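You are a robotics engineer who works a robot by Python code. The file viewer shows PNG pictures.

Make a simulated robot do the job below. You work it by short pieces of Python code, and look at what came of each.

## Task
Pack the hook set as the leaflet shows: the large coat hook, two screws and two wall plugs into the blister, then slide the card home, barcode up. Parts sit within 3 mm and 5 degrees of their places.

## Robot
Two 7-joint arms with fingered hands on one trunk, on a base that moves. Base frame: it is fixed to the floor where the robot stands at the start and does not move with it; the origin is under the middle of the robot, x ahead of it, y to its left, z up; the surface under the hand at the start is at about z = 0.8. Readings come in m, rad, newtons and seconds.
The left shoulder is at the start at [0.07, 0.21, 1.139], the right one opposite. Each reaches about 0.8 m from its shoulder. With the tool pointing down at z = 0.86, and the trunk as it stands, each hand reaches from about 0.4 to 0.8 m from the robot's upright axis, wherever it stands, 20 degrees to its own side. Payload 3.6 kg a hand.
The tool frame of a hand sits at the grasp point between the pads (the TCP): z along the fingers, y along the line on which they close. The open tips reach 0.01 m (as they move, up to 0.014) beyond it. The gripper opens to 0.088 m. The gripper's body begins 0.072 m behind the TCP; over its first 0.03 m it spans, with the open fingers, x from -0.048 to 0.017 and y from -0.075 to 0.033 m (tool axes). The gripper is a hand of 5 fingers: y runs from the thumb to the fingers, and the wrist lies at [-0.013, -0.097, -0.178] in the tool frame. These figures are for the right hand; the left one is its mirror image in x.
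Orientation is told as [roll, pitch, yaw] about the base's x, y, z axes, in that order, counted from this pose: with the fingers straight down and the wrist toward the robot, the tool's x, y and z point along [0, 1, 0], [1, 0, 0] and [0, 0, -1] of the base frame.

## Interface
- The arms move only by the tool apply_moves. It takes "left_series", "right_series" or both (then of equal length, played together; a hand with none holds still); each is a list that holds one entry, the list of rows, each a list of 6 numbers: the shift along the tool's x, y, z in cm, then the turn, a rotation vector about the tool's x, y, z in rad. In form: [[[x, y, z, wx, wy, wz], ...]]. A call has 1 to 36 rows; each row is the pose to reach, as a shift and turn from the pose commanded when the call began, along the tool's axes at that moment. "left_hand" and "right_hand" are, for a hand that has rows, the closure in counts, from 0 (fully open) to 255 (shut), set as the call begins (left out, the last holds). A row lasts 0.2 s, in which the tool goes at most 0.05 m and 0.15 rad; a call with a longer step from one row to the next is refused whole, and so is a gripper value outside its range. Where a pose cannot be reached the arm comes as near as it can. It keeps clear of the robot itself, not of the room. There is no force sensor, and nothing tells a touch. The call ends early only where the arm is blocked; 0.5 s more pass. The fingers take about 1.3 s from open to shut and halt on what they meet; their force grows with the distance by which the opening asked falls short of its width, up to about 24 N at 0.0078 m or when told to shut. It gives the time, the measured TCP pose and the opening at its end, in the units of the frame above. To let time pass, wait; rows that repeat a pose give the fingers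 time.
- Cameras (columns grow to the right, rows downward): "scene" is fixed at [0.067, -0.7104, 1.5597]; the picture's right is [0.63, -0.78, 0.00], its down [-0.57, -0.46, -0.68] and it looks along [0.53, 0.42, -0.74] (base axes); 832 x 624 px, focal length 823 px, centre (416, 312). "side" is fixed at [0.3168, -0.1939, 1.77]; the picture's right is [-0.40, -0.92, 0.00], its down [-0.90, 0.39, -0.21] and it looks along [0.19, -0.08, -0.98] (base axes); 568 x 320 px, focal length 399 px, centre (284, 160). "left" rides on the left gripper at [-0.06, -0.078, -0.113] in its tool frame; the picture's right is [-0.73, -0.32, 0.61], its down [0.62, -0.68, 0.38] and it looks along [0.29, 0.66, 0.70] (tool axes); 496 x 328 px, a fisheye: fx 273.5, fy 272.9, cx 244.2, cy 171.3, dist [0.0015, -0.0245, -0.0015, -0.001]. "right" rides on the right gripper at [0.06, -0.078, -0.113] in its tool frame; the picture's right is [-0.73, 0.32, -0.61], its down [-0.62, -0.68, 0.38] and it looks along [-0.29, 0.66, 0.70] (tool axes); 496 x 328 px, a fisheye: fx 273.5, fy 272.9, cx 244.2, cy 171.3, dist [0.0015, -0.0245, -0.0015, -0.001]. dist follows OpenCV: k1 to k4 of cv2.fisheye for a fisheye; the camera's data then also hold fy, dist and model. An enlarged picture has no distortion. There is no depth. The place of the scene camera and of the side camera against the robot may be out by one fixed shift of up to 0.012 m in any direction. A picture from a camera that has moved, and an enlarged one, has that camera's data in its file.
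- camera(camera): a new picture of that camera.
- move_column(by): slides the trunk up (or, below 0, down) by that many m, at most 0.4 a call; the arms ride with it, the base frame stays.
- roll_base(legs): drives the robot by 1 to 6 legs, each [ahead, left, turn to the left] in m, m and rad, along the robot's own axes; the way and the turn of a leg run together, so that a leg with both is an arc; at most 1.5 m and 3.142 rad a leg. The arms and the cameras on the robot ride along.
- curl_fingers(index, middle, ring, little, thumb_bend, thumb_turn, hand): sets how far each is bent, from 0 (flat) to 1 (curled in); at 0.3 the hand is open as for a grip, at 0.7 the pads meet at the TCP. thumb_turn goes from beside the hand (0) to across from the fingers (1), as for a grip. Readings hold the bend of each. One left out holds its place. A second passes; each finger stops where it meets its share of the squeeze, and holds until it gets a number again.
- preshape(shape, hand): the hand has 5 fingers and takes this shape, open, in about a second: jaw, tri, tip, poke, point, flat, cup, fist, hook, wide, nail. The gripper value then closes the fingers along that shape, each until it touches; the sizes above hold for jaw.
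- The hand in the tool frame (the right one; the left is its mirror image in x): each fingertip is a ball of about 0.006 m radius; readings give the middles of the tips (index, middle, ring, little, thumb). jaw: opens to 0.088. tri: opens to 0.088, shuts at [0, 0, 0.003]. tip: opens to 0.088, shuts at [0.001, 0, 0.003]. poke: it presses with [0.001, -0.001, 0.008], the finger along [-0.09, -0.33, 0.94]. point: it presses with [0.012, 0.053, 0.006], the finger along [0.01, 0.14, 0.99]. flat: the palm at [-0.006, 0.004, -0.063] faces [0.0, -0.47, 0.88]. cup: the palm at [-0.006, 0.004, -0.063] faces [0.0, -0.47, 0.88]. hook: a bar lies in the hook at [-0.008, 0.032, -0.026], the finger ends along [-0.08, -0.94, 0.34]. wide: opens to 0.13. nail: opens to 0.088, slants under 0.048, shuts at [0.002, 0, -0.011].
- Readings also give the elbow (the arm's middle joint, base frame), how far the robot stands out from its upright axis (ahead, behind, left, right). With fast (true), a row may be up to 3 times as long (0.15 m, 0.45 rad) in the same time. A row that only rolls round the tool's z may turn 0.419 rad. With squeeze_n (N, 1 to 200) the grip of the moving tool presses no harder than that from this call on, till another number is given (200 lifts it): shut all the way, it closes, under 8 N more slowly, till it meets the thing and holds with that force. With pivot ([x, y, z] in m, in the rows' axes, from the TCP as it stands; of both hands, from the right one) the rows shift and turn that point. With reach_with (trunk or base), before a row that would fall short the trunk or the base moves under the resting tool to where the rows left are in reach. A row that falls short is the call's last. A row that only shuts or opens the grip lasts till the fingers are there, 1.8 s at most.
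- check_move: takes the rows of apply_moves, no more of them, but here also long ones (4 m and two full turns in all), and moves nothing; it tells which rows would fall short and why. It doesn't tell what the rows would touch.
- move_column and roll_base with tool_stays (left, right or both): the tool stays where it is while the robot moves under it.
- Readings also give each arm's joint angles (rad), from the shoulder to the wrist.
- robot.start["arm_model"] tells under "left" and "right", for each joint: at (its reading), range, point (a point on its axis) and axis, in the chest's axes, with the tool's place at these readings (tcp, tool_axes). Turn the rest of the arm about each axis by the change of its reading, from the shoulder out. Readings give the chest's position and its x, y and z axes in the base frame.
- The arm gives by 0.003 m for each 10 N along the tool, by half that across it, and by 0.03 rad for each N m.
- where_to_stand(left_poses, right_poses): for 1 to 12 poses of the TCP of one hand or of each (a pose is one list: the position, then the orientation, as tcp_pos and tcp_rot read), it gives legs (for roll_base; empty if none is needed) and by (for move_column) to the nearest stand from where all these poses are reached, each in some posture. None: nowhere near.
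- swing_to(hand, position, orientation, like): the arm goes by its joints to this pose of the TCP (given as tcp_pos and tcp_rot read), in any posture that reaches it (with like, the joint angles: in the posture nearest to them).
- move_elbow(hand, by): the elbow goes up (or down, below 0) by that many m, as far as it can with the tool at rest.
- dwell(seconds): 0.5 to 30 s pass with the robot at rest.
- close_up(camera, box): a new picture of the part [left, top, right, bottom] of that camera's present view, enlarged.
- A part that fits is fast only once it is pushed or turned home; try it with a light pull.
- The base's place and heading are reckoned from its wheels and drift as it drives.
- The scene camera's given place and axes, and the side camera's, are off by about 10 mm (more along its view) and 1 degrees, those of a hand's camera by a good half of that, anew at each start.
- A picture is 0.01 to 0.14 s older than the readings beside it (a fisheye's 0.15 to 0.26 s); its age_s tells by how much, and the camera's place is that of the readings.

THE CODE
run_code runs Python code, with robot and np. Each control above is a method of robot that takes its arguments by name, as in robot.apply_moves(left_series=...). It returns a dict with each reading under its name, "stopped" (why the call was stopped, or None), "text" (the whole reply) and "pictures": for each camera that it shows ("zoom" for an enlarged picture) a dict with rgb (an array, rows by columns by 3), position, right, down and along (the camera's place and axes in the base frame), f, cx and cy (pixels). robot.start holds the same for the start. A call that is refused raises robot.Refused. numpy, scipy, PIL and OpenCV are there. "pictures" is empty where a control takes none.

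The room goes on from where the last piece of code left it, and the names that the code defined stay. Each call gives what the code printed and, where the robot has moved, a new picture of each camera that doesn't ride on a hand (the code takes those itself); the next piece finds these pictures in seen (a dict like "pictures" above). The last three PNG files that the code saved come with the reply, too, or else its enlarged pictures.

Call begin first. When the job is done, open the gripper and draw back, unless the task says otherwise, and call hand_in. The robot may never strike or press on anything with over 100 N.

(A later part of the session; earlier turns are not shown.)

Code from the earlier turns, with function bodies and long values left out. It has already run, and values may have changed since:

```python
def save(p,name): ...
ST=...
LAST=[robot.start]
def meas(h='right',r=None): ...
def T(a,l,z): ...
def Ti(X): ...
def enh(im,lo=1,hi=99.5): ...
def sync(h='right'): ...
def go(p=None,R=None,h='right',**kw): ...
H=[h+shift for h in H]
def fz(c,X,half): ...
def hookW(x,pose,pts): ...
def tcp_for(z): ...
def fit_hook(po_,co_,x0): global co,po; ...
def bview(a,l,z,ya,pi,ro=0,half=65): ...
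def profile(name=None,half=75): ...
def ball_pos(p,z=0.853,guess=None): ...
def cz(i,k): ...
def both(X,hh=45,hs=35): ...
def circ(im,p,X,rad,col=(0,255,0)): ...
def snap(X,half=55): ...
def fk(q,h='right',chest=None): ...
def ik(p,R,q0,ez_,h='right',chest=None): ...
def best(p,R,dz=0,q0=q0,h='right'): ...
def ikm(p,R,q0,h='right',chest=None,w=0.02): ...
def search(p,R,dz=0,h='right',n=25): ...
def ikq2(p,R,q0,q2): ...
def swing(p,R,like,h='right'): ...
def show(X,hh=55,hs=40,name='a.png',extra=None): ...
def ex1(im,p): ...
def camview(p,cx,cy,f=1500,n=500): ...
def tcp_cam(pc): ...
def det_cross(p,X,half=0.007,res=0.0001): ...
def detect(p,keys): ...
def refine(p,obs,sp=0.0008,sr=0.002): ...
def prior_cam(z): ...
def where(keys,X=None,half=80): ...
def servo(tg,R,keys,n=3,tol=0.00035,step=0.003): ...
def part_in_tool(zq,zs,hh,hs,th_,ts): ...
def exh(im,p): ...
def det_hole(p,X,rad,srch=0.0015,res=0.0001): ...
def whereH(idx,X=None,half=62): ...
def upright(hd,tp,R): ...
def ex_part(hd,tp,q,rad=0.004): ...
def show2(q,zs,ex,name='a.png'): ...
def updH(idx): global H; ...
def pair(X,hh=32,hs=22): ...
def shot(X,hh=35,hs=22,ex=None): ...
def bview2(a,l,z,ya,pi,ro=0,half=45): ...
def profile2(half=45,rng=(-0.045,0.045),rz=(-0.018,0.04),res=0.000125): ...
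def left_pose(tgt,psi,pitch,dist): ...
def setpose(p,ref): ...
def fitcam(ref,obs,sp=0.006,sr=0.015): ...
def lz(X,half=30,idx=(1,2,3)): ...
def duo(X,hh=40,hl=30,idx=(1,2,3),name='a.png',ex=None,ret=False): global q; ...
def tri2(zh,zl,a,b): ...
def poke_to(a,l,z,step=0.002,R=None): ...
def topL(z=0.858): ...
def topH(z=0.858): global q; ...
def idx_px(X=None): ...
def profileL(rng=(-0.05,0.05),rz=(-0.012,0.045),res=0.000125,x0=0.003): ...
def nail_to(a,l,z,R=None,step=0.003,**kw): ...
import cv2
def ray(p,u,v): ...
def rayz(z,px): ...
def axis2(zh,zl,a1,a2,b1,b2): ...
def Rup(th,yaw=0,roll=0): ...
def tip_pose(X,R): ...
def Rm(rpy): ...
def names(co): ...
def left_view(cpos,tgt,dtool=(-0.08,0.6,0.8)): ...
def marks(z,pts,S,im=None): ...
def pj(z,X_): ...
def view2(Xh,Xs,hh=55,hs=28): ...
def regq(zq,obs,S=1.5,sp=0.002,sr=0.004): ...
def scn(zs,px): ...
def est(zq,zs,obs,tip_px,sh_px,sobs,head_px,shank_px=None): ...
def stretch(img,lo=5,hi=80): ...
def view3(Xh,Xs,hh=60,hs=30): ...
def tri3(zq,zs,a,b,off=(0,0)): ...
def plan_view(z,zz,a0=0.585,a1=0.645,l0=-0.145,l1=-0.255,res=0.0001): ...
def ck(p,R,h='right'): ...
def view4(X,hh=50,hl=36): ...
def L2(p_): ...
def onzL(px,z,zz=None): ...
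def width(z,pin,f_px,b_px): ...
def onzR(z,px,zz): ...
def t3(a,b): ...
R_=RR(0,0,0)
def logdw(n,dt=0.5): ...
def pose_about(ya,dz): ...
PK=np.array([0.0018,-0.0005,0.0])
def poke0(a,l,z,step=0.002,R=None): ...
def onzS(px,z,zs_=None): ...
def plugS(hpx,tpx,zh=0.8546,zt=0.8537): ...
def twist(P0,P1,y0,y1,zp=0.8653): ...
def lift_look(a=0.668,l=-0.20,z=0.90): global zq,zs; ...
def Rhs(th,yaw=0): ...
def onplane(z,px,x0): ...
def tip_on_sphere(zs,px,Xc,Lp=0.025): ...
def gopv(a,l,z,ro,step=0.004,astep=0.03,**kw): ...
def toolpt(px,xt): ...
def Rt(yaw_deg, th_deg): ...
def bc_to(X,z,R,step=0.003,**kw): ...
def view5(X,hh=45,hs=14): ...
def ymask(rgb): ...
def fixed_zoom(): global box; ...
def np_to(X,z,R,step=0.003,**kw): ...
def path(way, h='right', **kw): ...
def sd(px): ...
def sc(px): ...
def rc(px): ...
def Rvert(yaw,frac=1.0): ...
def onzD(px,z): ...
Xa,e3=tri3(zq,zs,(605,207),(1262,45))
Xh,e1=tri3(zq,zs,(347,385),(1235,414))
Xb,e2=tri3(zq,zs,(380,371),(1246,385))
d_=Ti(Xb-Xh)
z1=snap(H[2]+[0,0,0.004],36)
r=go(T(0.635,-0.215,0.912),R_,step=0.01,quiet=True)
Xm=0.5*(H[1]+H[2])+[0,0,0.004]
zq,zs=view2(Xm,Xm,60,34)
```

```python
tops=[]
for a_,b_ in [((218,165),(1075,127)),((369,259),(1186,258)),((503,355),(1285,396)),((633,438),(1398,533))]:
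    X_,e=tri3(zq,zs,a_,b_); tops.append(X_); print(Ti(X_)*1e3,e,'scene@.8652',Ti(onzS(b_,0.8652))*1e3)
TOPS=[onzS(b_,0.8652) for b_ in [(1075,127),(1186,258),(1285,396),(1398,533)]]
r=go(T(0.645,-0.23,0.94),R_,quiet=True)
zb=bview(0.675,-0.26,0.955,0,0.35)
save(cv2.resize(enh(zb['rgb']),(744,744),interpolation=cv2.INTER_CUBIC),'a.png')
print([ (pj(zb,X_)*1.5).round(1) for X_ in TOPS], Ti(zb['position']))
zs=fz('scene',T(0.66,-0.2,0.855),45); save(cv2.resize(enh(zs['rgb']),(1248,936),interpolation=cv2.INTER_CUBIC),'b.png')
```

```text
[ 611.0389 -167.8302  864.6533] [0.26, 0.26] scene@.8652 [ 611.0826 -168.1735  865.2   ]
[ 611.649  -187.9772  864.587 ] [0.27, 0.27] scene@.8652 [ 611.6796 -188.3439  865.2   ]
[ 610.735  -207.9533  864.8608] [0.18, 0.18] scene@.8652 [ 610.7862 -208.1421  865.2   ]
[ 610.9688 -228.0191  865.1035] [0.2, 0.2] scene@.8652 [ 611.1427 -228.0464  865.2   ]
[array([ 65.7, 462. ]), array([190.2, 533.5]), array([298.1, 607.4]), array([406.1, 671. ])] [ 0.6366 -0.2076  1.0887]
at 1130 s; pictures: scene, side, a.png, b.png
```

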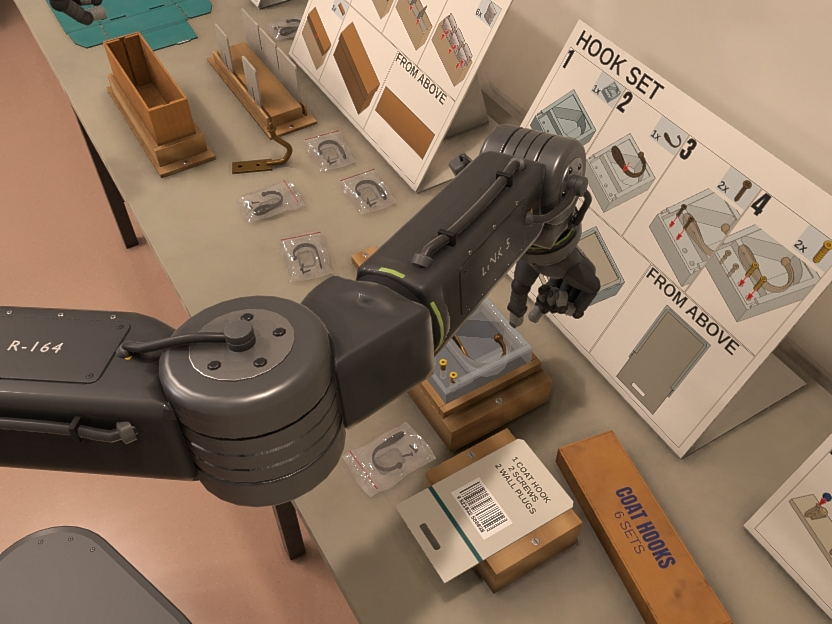

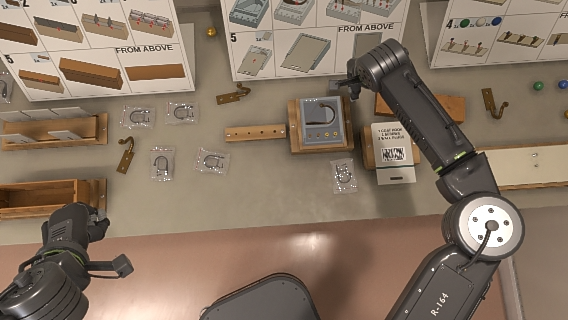

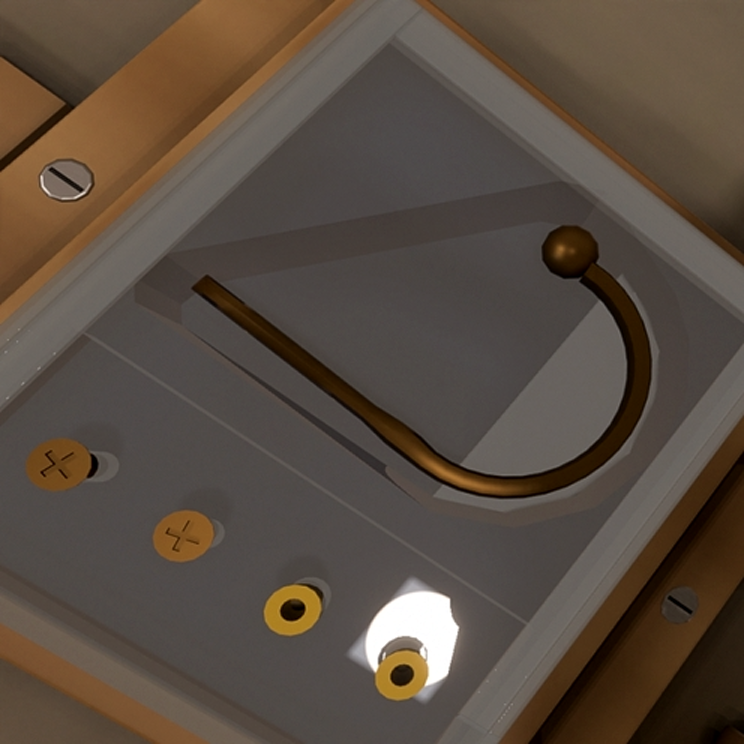

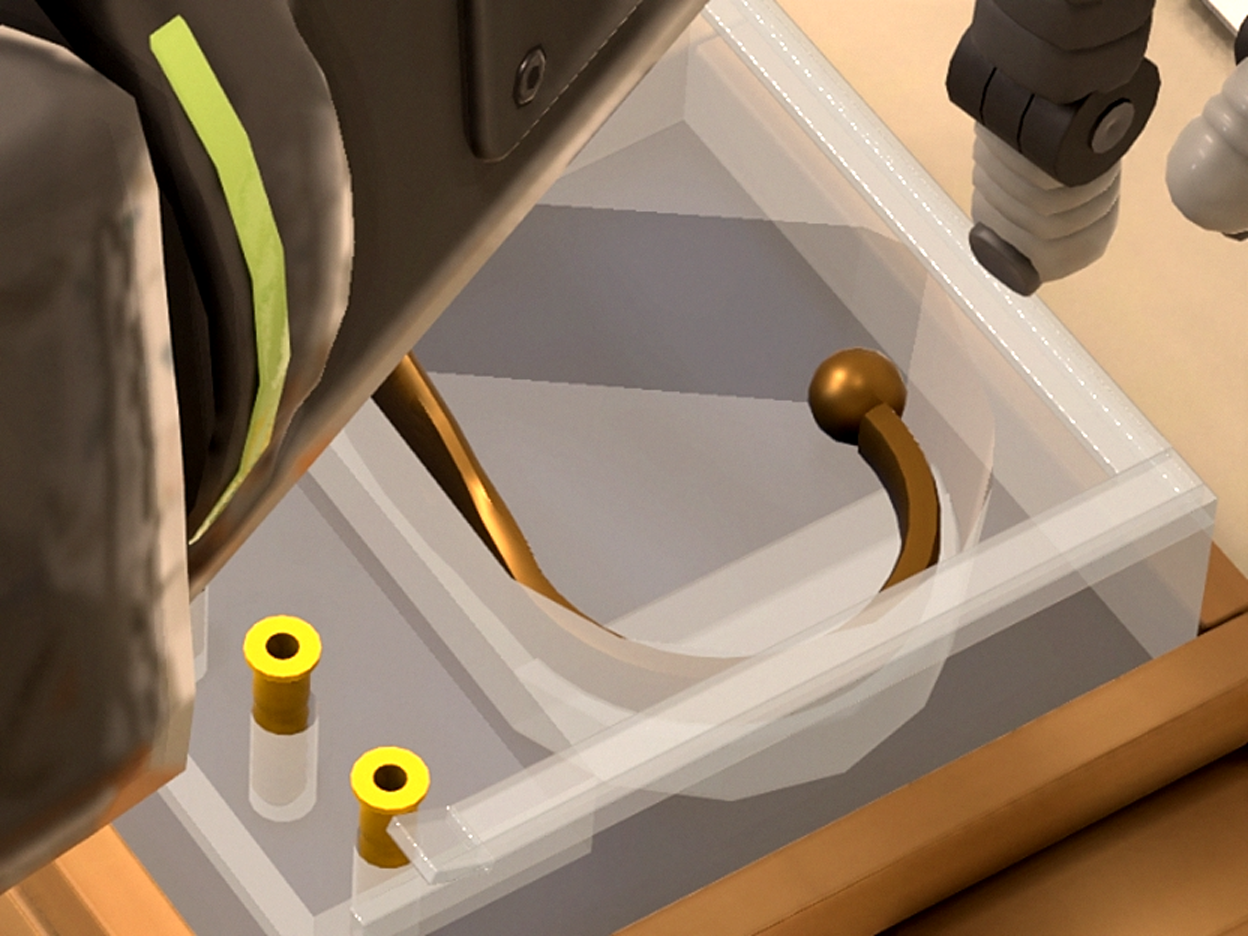

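```python
zr=regq(zb,[(TOPS[0],(58,464)),(TOPS[1],(183,536)),(TOPS[2],(293,609)),(TOPS[3],(402,673))])
def pv(z,zz):
    z_=dict(z); z_['rgb']=(255*(np.clip(z['rgb']/150.,0,1))**0.7).astype(np.uint8)
    return plan_view(z_,zz,0.625,0.705,-0.15,-0.248)
i1=pv(zr,0.8575); i2=pv(zr,0.868)
save(np.hstack([i1,i2]),'a.png')
print('ball',Ti(onzR(zr,(570,252),0.854))*1e3)
o_,d_=ray(zs,857*624/936,395*624/936); print('ball scene',Ti(o_+d_*(0.854-o_[2])/d_[2])*1e3)
print('plate end top',Ti(onzR(zr,(199,282),0.863))*1e3, 'plate mid',Ti(onzR(zr,(330,385),0.861))*1e3)
print(PK)
```

```text
reg [ 0.47 -0.36 -0.75] [-0.0007 -0.0003 -0.0018] [ 0.1 -0.2  0.7 -0.5 -0.4  0.5 -0.5  0.2]
ball [ 686.7754 -204.2509  854.    ]
ball scene [ 686.9347 -204.3103  854.    ]
plate end top [ 643.935  -163.5229  863.    ] plate mid [ 642.1763 -188.9142  861.    ]
[ 0.0018 -0.0005  0.    ]
at 1130 s; pictures: a.png
```

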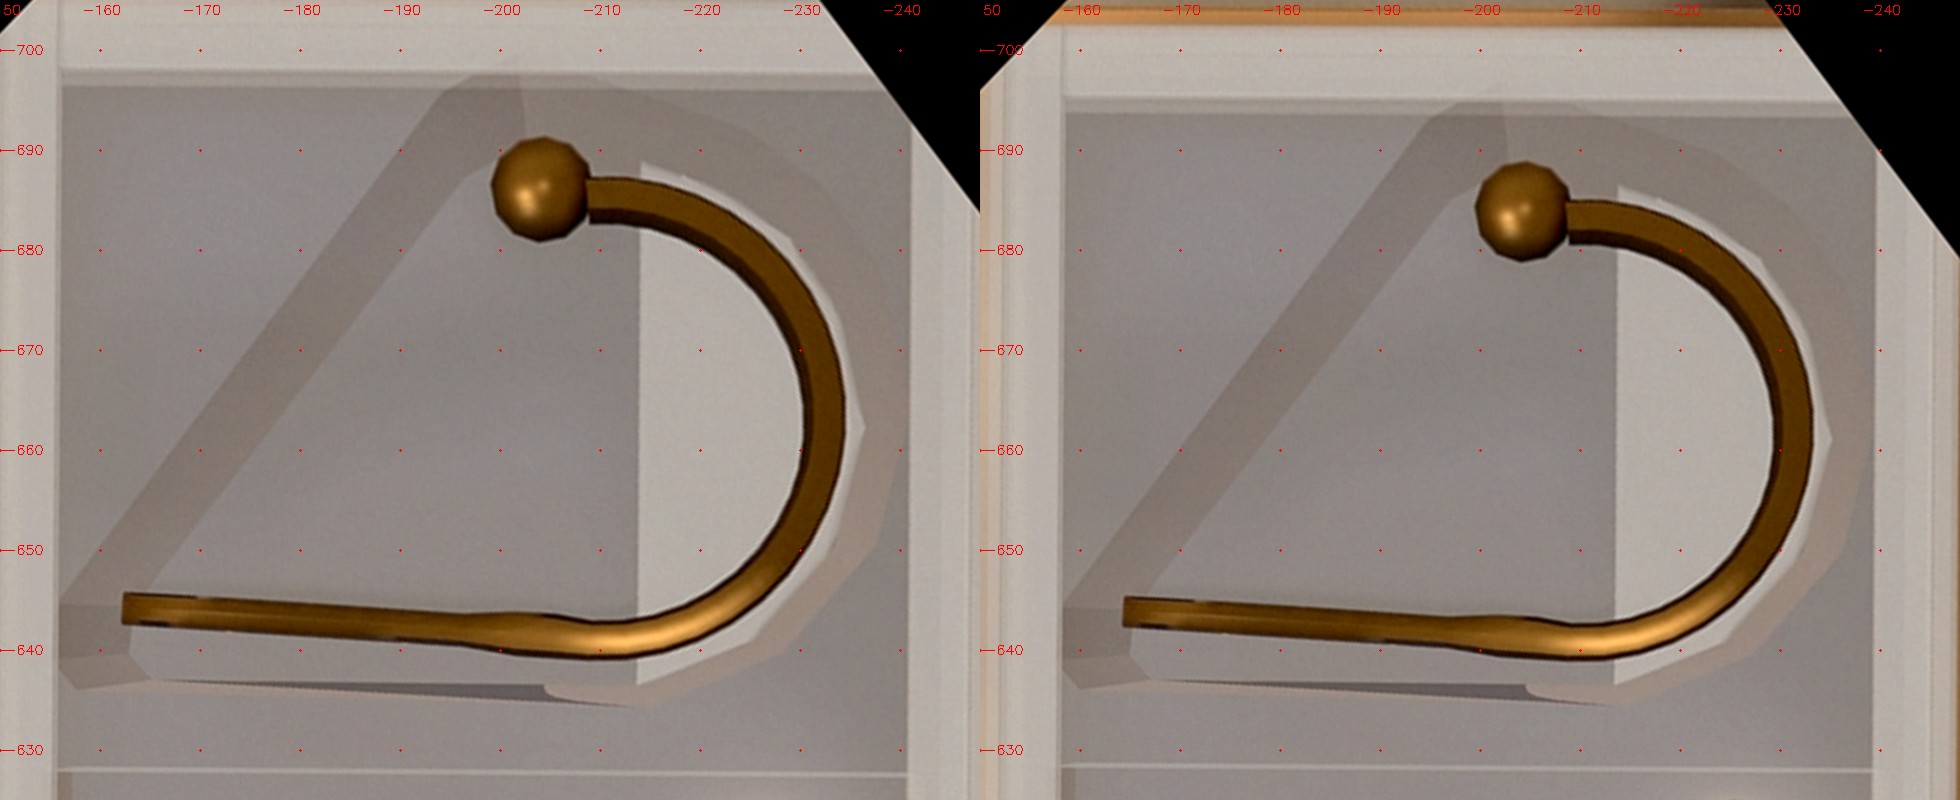

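```python
def pvpt(px,zz_img,zz):
    # pixel of plan view made at zz_img -> point on plane zz
    X_=T(0.705-px[1]*1e-4,-0.15-px[0]*1e-4,zz_img); o_=np.array(zr['position']); return Ti(o_+(X_-o_)*(zz-o_[2])/(zz_img-o_[2]))[:2]*1e3
fl=[pvpt(p_,0.8575,0.845) for p_ in [(490,163),(462,180),(150,578),(131,625),(129,656),(152,680),(545,684)]]
st=[pvpt(p_,0.8575,0.8507) for p_ in [(638,685),(752,640),(838,548),(865,427),(836,315),(790,238),(684,176),(642,161)]]
print(np.round(fl,1)); print(np.round(st,1))
hk=dict(pe_in=pvpt((123,594),0.8575,0.858),pe_out=pvpt((123,623),0.8575,0.858),tan=pvpt((610,659),0.8575,0.855),b1=pvpt((760,610),0.8575,0.855),bend=pvpt((846,410),0.8575,0.856),b2=pvpt((780,248),0.8575,0.8575),ball=pvpt((542,189),0.8575,0.854))
print({k_:v.round(1) for k_,v in hk.items()})
def dist(p_,a_,b_):
    t_=(b_-a_)/np.linalg.norm(b_-a_); w_=p_-a_; return abs(t_[0]*w_[1]-t_[1]*w_[0])
print('near edge: plate end',dist(hk['pe_out'],fl[5],fl[6]),'tangent',dist(hk['tan'],fl[5],fl[6]))
print('diagonal: plate end',dist(hk['pe_in'],fl[1],fl[2]),'ball',dist(hk['ball'],fl[1],fl[2])-5.2)
print('left end',hk['pe_out'][1]-fl[4][1],'bend',hk['bend'][1]-st[3][1],'ball far',fl[0][0]-hk['ball'][0]-5.2)
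```

```text
[[ 691.5 -198.5]
 [ 689.7 -195.6]
 [ 647.7 -162.7]
 [ 642.8 -160.7]
 [ 639.5 -160.5]
 [ 637.  -162.9]
 [ 636.6 -204.3]]
[[ 636.5 -214. ]
 [ 641.1 -225.7]
 [ 650.6 -234.6]
 [ 663.  -237.3]
 [ 674.6 -234.4]
 [ 682.5 -229.6]
 [ 688.9 -218.7]
 [ 690.4 -214.4]]
{'pe_in': array([ 645.6, -162.4]), 'pe_out': array([ 642.7, -162.4]), 'tan': array([ 639.1, -211. ]), 'b1': array([ 644.1, -226.2]), 'bend': array([ 664.2, -234.8]), 'b2': array([ 680.2, -228. ]), 'ball': array([ 686.8, -204.1])}
near edge: plate end 5.687669154148704 tangent 2.6167631259959627
diagonal: plate end 1.1221256624954847 ball 3.318169462626268
left end -1.9412984488176903 bend 2.569155882298787 ball far -0.5454899850158883
at 1130 s; pictures: none, as the robot has not moved
```

```python
r=go(T(0.655,-0.20,0.93),R_,quiet=True)
LAST[0]=robot.preshape(shape='poke',hand='right')
r=go(None,None,grip=255,squeeze_n=10,hold=4,quiet=True); print(r['right_fingertips'])
poke0(0.655,-0.178,0.895,0.015)
poke0(0.655,-0.178,0.875,0.006)
XPk=T(0.65,-0.178,0.862)
zq,zs=view2(XPk,XPk,55,30); pm,Rn=meas('right'); print(Ti(pm+Rn@PK))
```

```text
[[0.0024, -0.0004, 0.0036], [-0.0072, -0.0027, -0.0402], [-0.021, -0.0065, -0.0461], [-0.0309, -0.0068, -0.0519], [0.0052, -0.0031, -0.0342]]
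[ 0.6539 -0.1783  0.8743]
at 1137 s; pictures: scene, side, a.png
```

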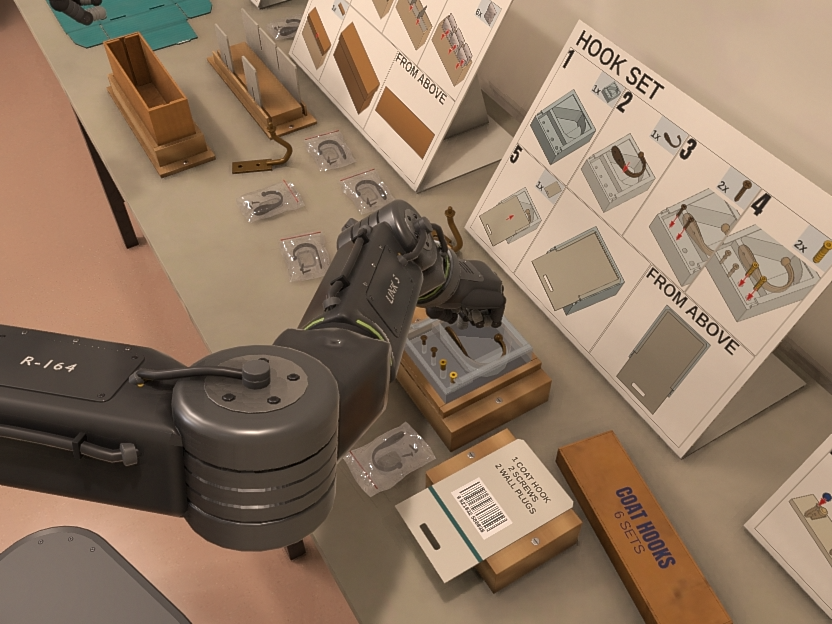

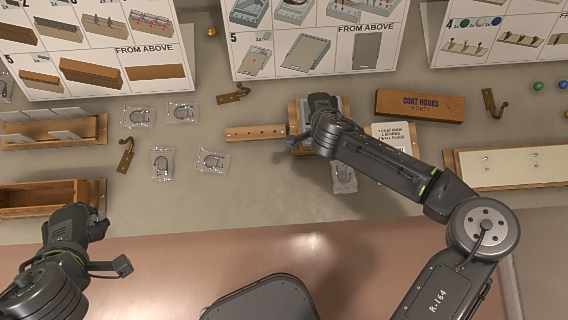

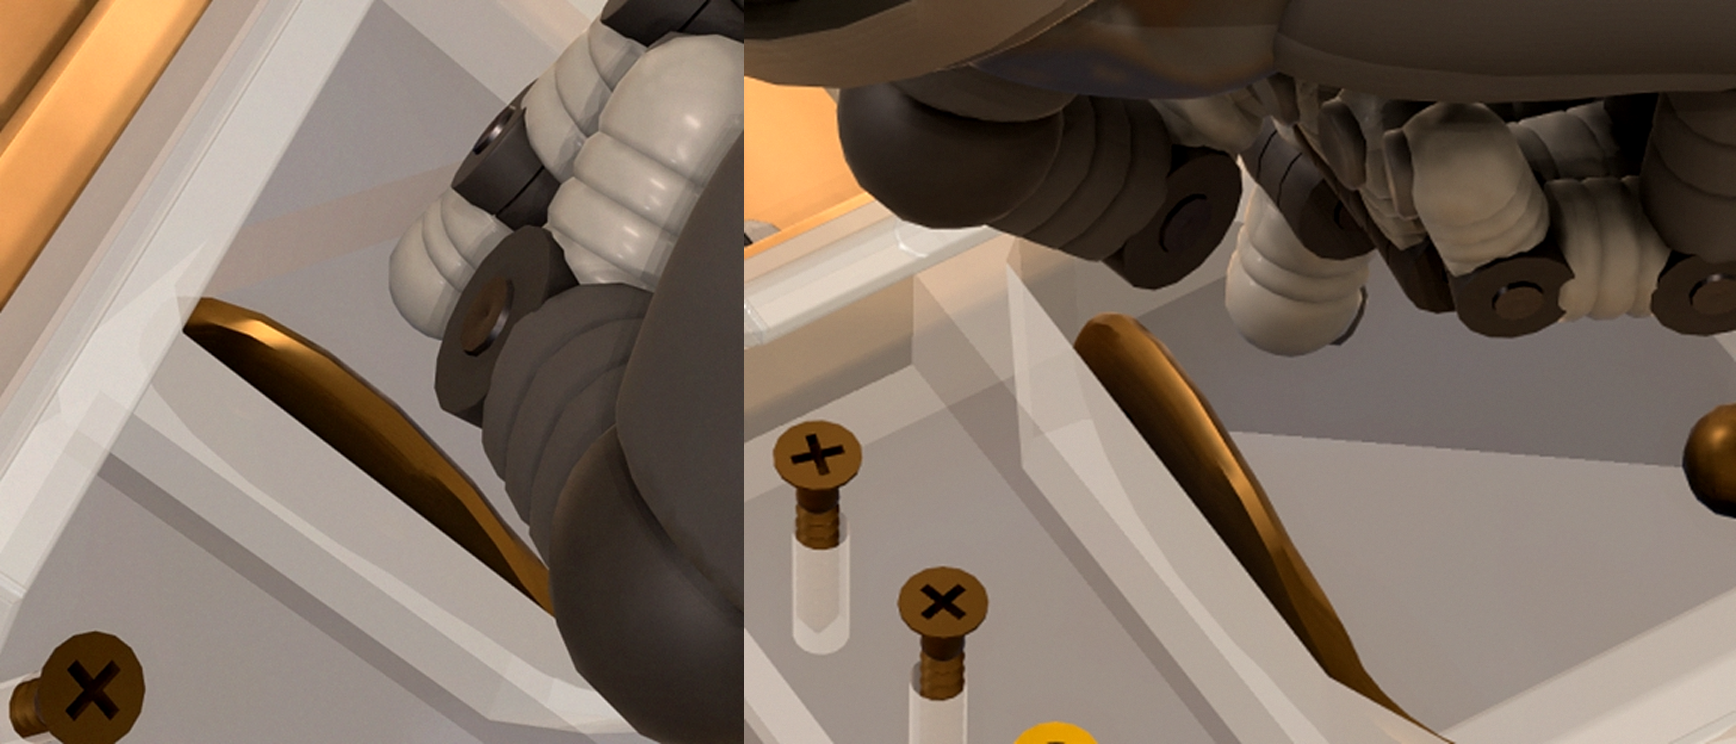

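```python
Xi,e=tri3(zq,zs,(451,276),(1289,293)); print(Ti(Xi),e,'cmd',Ti(ST['right']['p']+R_@PK))
zs_ref=zs
def plate_px(z_):
    g=z_['rgb'].astype(int); m_=((g[...,0]-g[...,2])>0.45*g[...,0])&(g[...,0]>15)
    out=[]
    for y_ in (300,380,460,540):
        xs=np.where(m_[y_,250:620])[0]; out.append(int(xs.min()+250) if len(xs) else None)
    return out
print(plate_px(zs_ref))
poke0(0.6545,-0.178,0.8648,0.003)
for a_ in [0.6525,0.6515,0.6505]:
    poke0(a_,-0.178,0.8648,0.001); robot.dwell(seconds=0.5); z_=fz('scene',XPk,30); print(a_,Ti(meas('right')[0]+meas('right')[1]@PK),plate_px(z_))
zq,zs=view2(XPk,XPk,55,30)
```

```text
[ 0.655  -0.1776  0.87  ] [0.16, 0.16] cmd [ 0.655 -0.178  0.875]
[284, 346, 408, 470]
0.6525 [ 0.6521 -0.1778  0.8642] [284, 346, 408, 470]
0.6515 [ 0.6509 -0.1784  0.8651] [349, 346, 408, 470]
0.6505 [ 0.6507 -0.1785  0.865 ] [342, 346, 408, 470]
at 1142 s; pictures: scene, side, a.png
```

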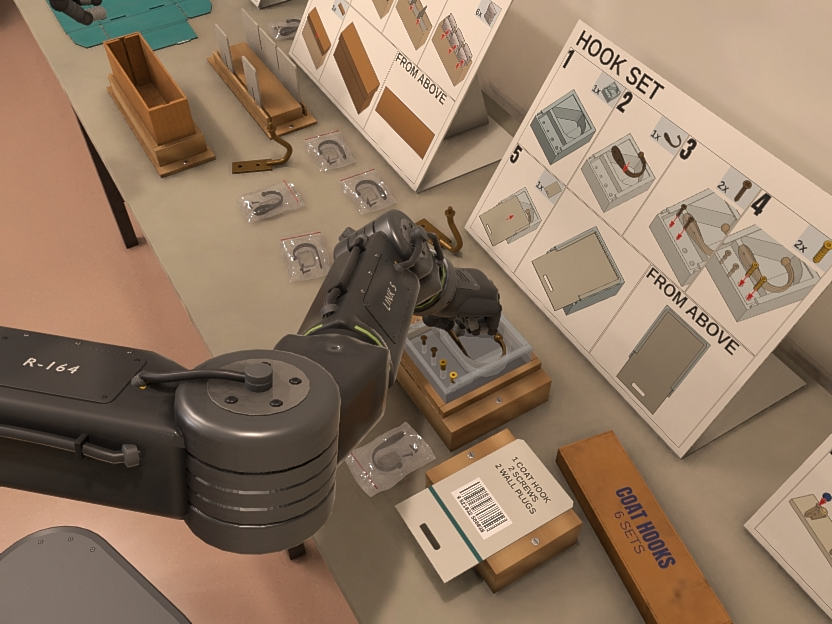

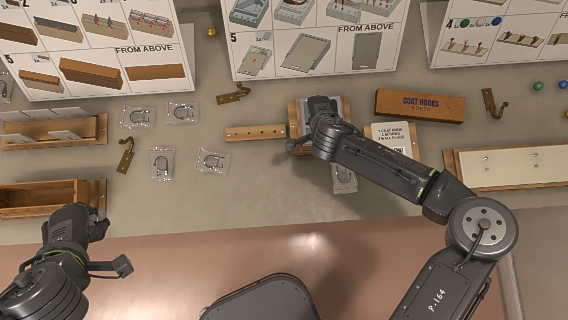

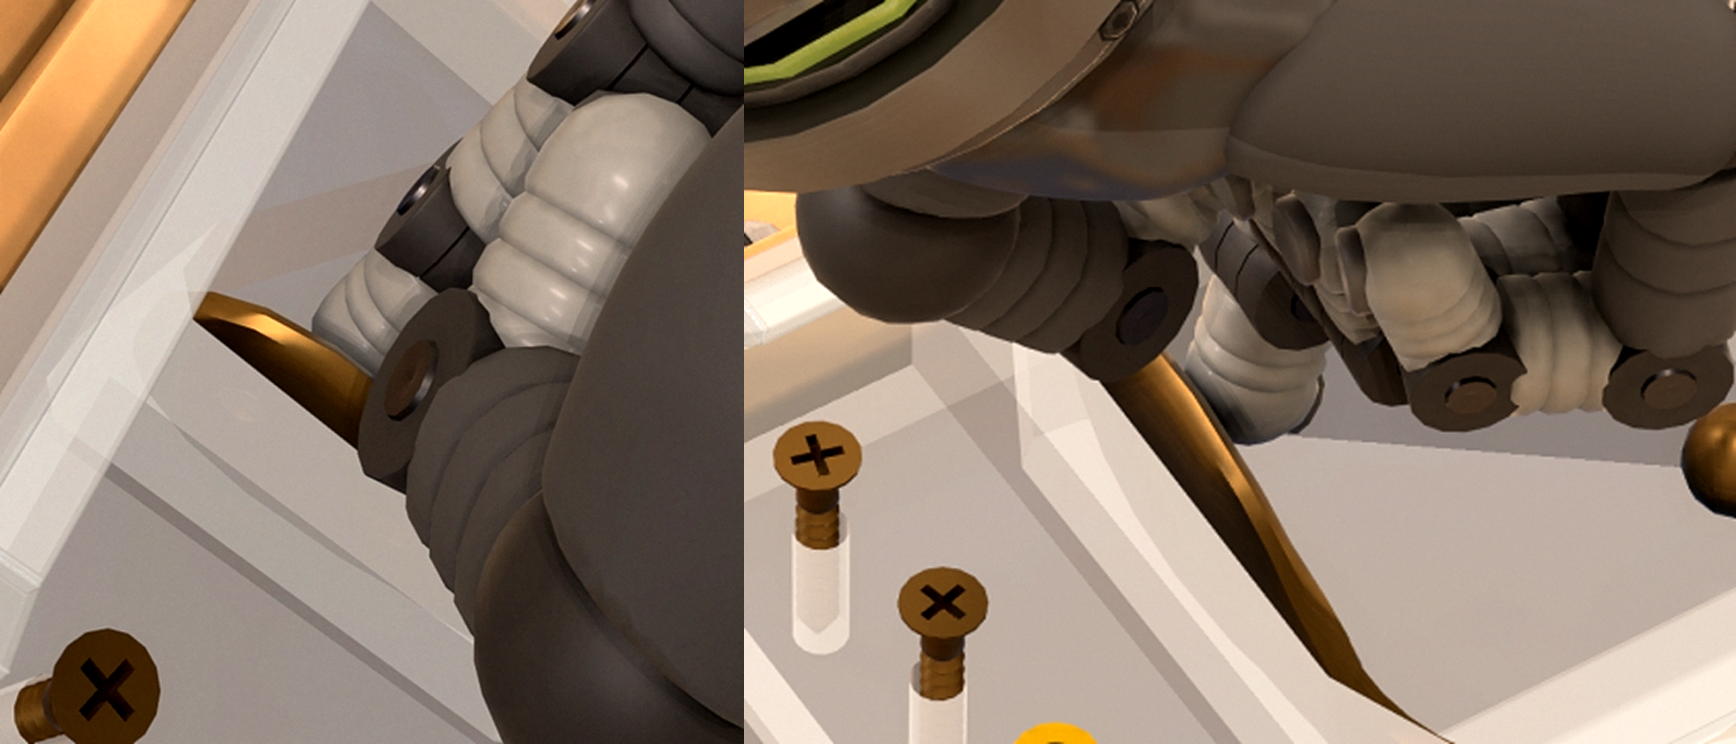

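```python
def plate_px(z_):
    g=z_['rgb'].astype(int); m_=((g[...,0]-g[...,2])>0.45*g[...,0])&(g[...,0]>15)
    return [int(np.where(m_[y_,250:620])[0].max()+250) for y_ in (400,460,540)]
print(plate_px(zs_ref),plate_px(zs))
for a_ in [0.6495,0.6486]:
    poke0(a_,-0.178,0.8648,0.001); robot.dwell(seconds=0.5); z_=fz('scene',XPk,30); print(a_,Ti(meas('right')[0]+meas('right')[1]@PK),plate_px(z_))
poke0(0.652,-0.178,0.8655,0.001); poke0(0.653,-0.178,0.90,0.008)
r=go(T(0.66,-0.22,0.94),R_,quiet=True)
zb=bview(0.675,-0.26,0.955,0,0.35)
save(cv2.resize(enh(zb['rgb']),(744,744),interpolation=cv2.INTER_CUBIC),'a.png')
print([ (pj(zb,X_)*1.5).round(1) for X_ in TOPS])
```

```text
[427, 461, 509] [426, 460, 508]
0.6495 [ 0.6493 -0.1777  0.8646] [418, 454, 504]
0.6486 [ 0.6493 -0.1776  0.8646] [410, 448, 500]
[array([ 69.2, 460.4]), array([194.1, 530.9]), array([302.6, 603.8]), array([411. , 666.4])]
at 1150 s; pictures: scene, side, a.png
```

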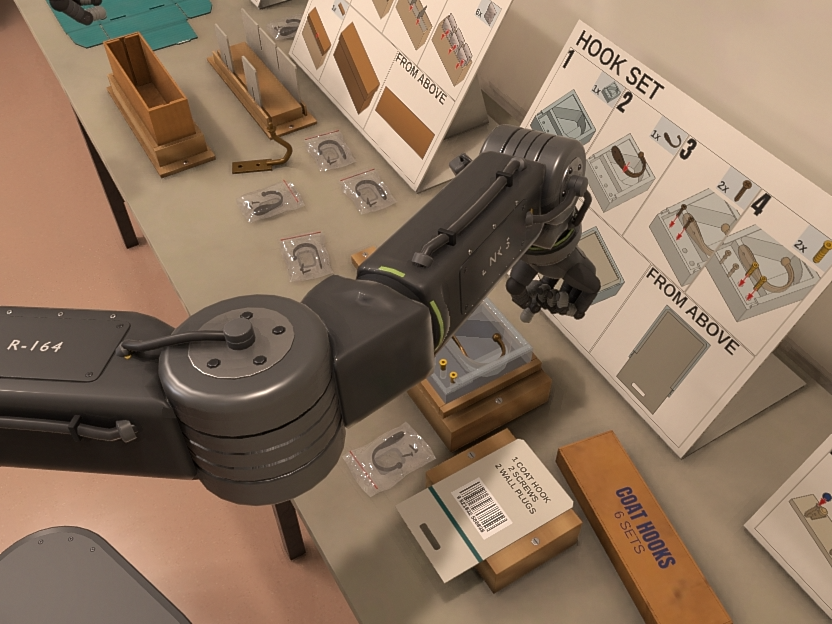

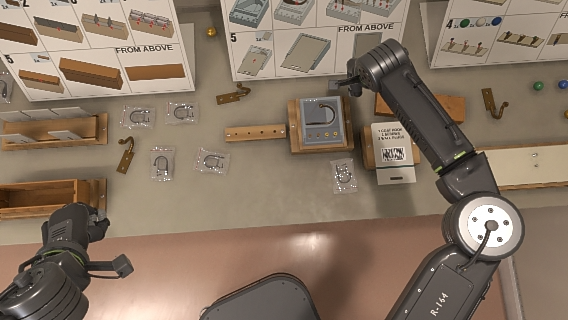

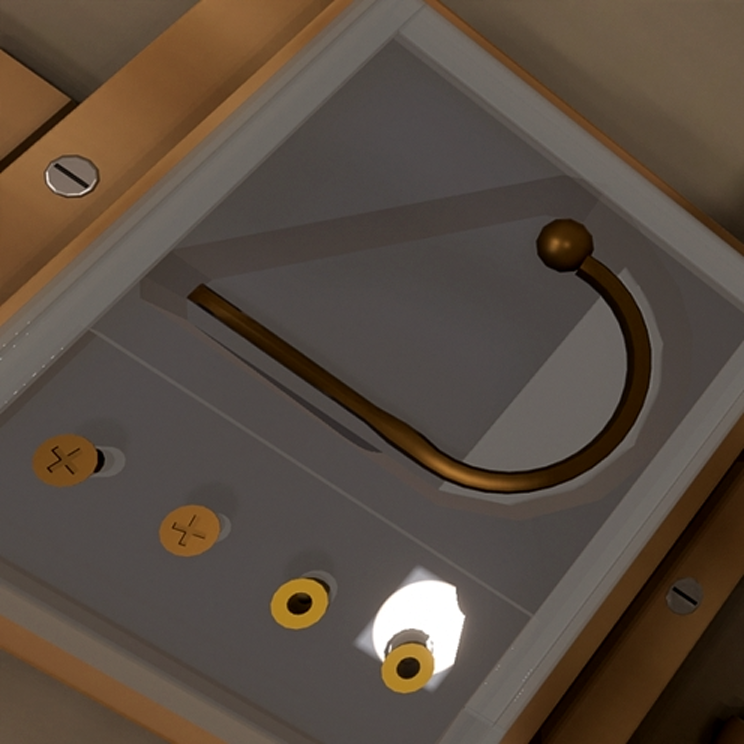

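```python
zr=regq(zb,[(TOPS[0],(65,460)),(TOPS[1],(190,531)),(TOPS[2],(300,603)),(TOPS[3],(408,667))])
save(pv(zr,0.8575),'a.png')
print('ball',Ti(onzR(zr,(565,245),0.854))*1e3)
r=go(T(0.56,-0.10,0.95),R_,quiet=True)
z1=robot.close_up(camera='scene',box=[470,170,730,430])['pictures']['zoom']; save(cv2.resize(z1['rgb'],(1248,936),interpolation=cv2.INTER_CUBIC),'b.png')
z2=fz('scene',T(0.59,-0.30,0.85),125); save(cv2.resize(enh(z2['rgb']),(1248,936),interpolation=cv2.INTER_CUBIC),'c.png')
```

```text
reg [ 0.15 -0.32 -0.36] [-0.0004 -0.0001 -0.0002] [ 0.  -0.   0.5 -0.3 -0.6  0.8  0.1 -0.4]
ball [ 685.8523 -202.8254  854.    ]
at 1152 s; pictures: scene, side, a.png, b.png, c.png
```

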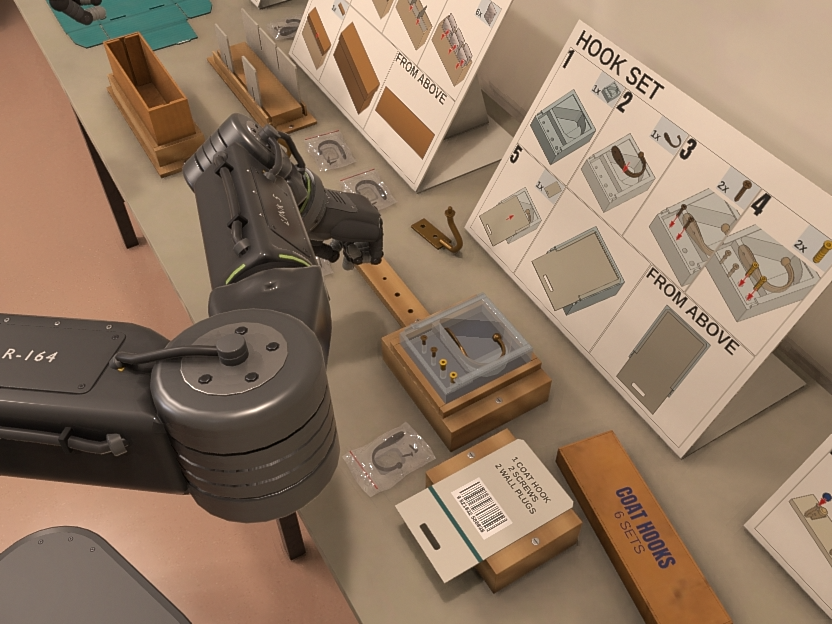

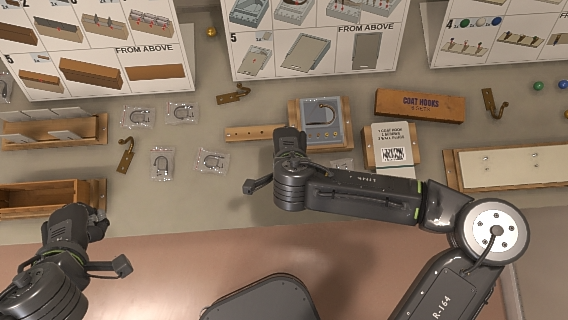

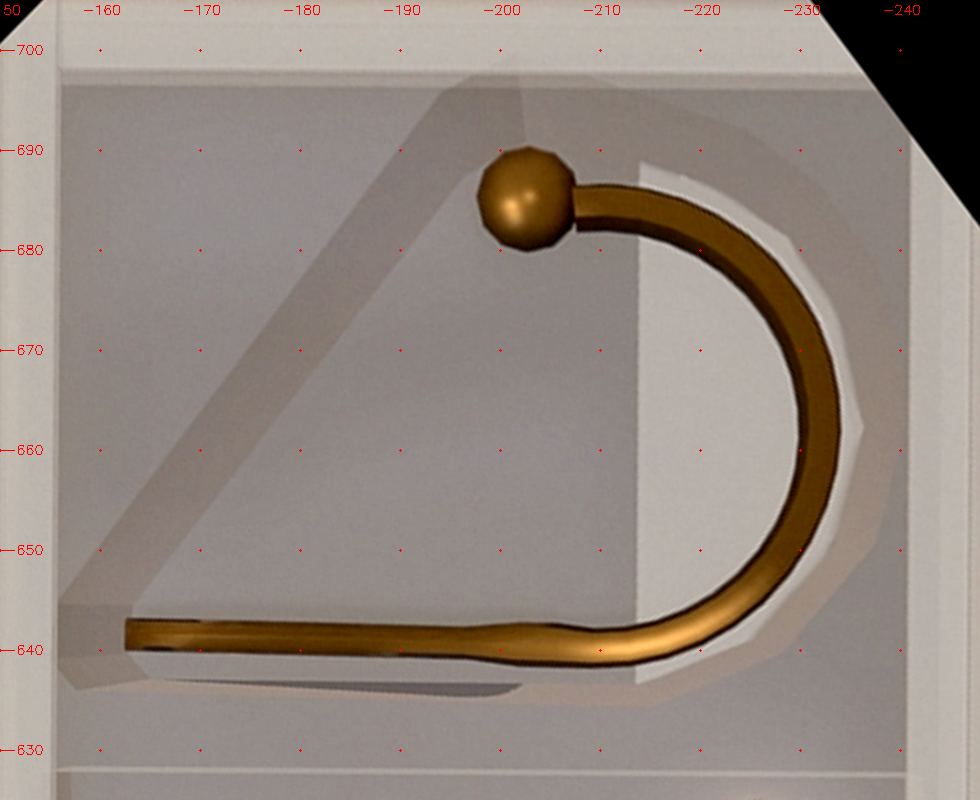

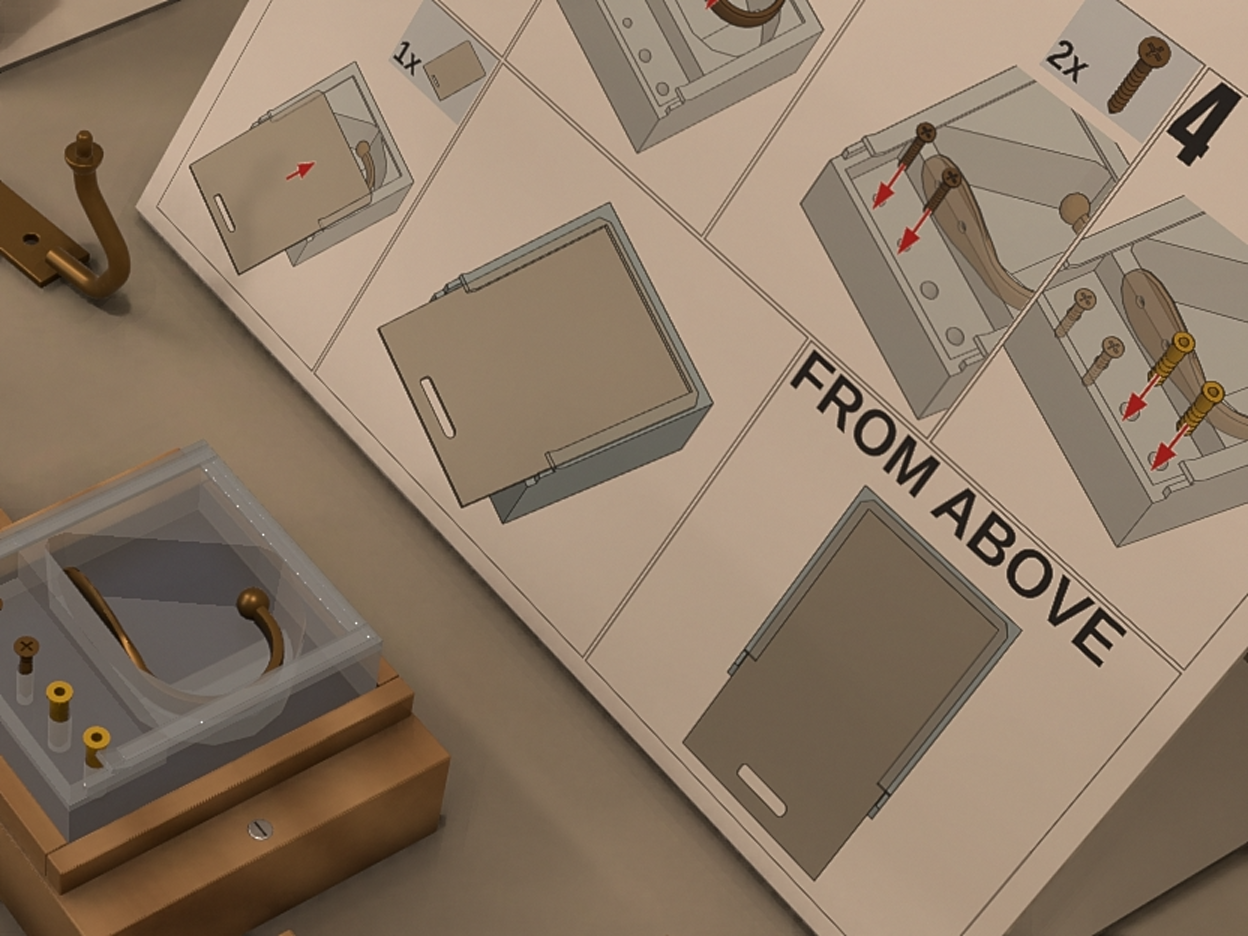

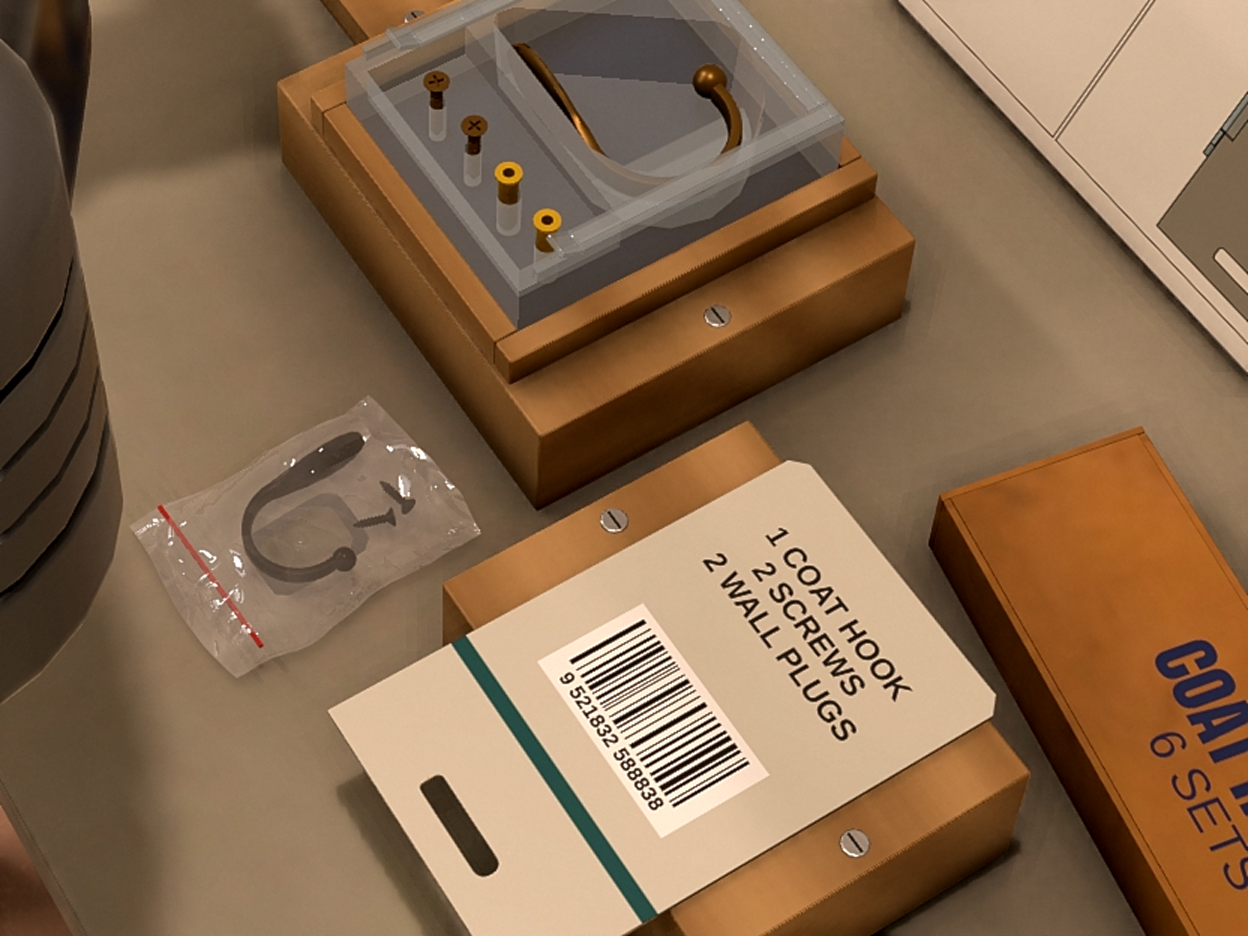

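```python
def scz(px,z_,S,zz):
    o_,d_=ray(z_,px[0]/S,px[1]/S); return o_+d_*(zz-o_[2])/d_[2]
for nm,px in [('near-left',(329,712)),('far-left chamfer a',(786,460)),('far-left chamfer b',(809,464)),('far-right a',(996,695)),('far-right b',(993,716))]:
    print(nm,Ti(scz(px,z2,1.5,0.845))*1e3)
ims=[]
for X_ in [T(0.485,-0.408,0.845),T(0.635,-0.408,0.845),T(0.603,-0.243,0.87),T(0.603,-0.154,0.87)]:
    ims.append(fz('scene',X_,14))
CZ=ims
save(np.vstack([np.hstack([enh(z_['rgb']) for z_ in ims[:2]]),np.hstack([enh(z_['rgb']) for z_ in ims[2:]])]),'a.png')
zd=fz('side',T(0.60,-0.28,0.85),55); save(cv2.resize(enh(zd['rgb']),(1704,960),interpolation=cv2.INTER_CUBIC),'b.png')
```

```text
near-left [ 485.6309 -319.4169  845.    ]
far-left chamfer a [ 631.2224 -318.8141  845.    ]
far-left chamfer b [ 635.8513 -323.1393  845.    ]
far-right a [ 635.7766 -405.1329  845.    ]
far-right b [ 631.3677 -409.4628  845.    ]
at 1152 s; pictures: a.png, b.png
```

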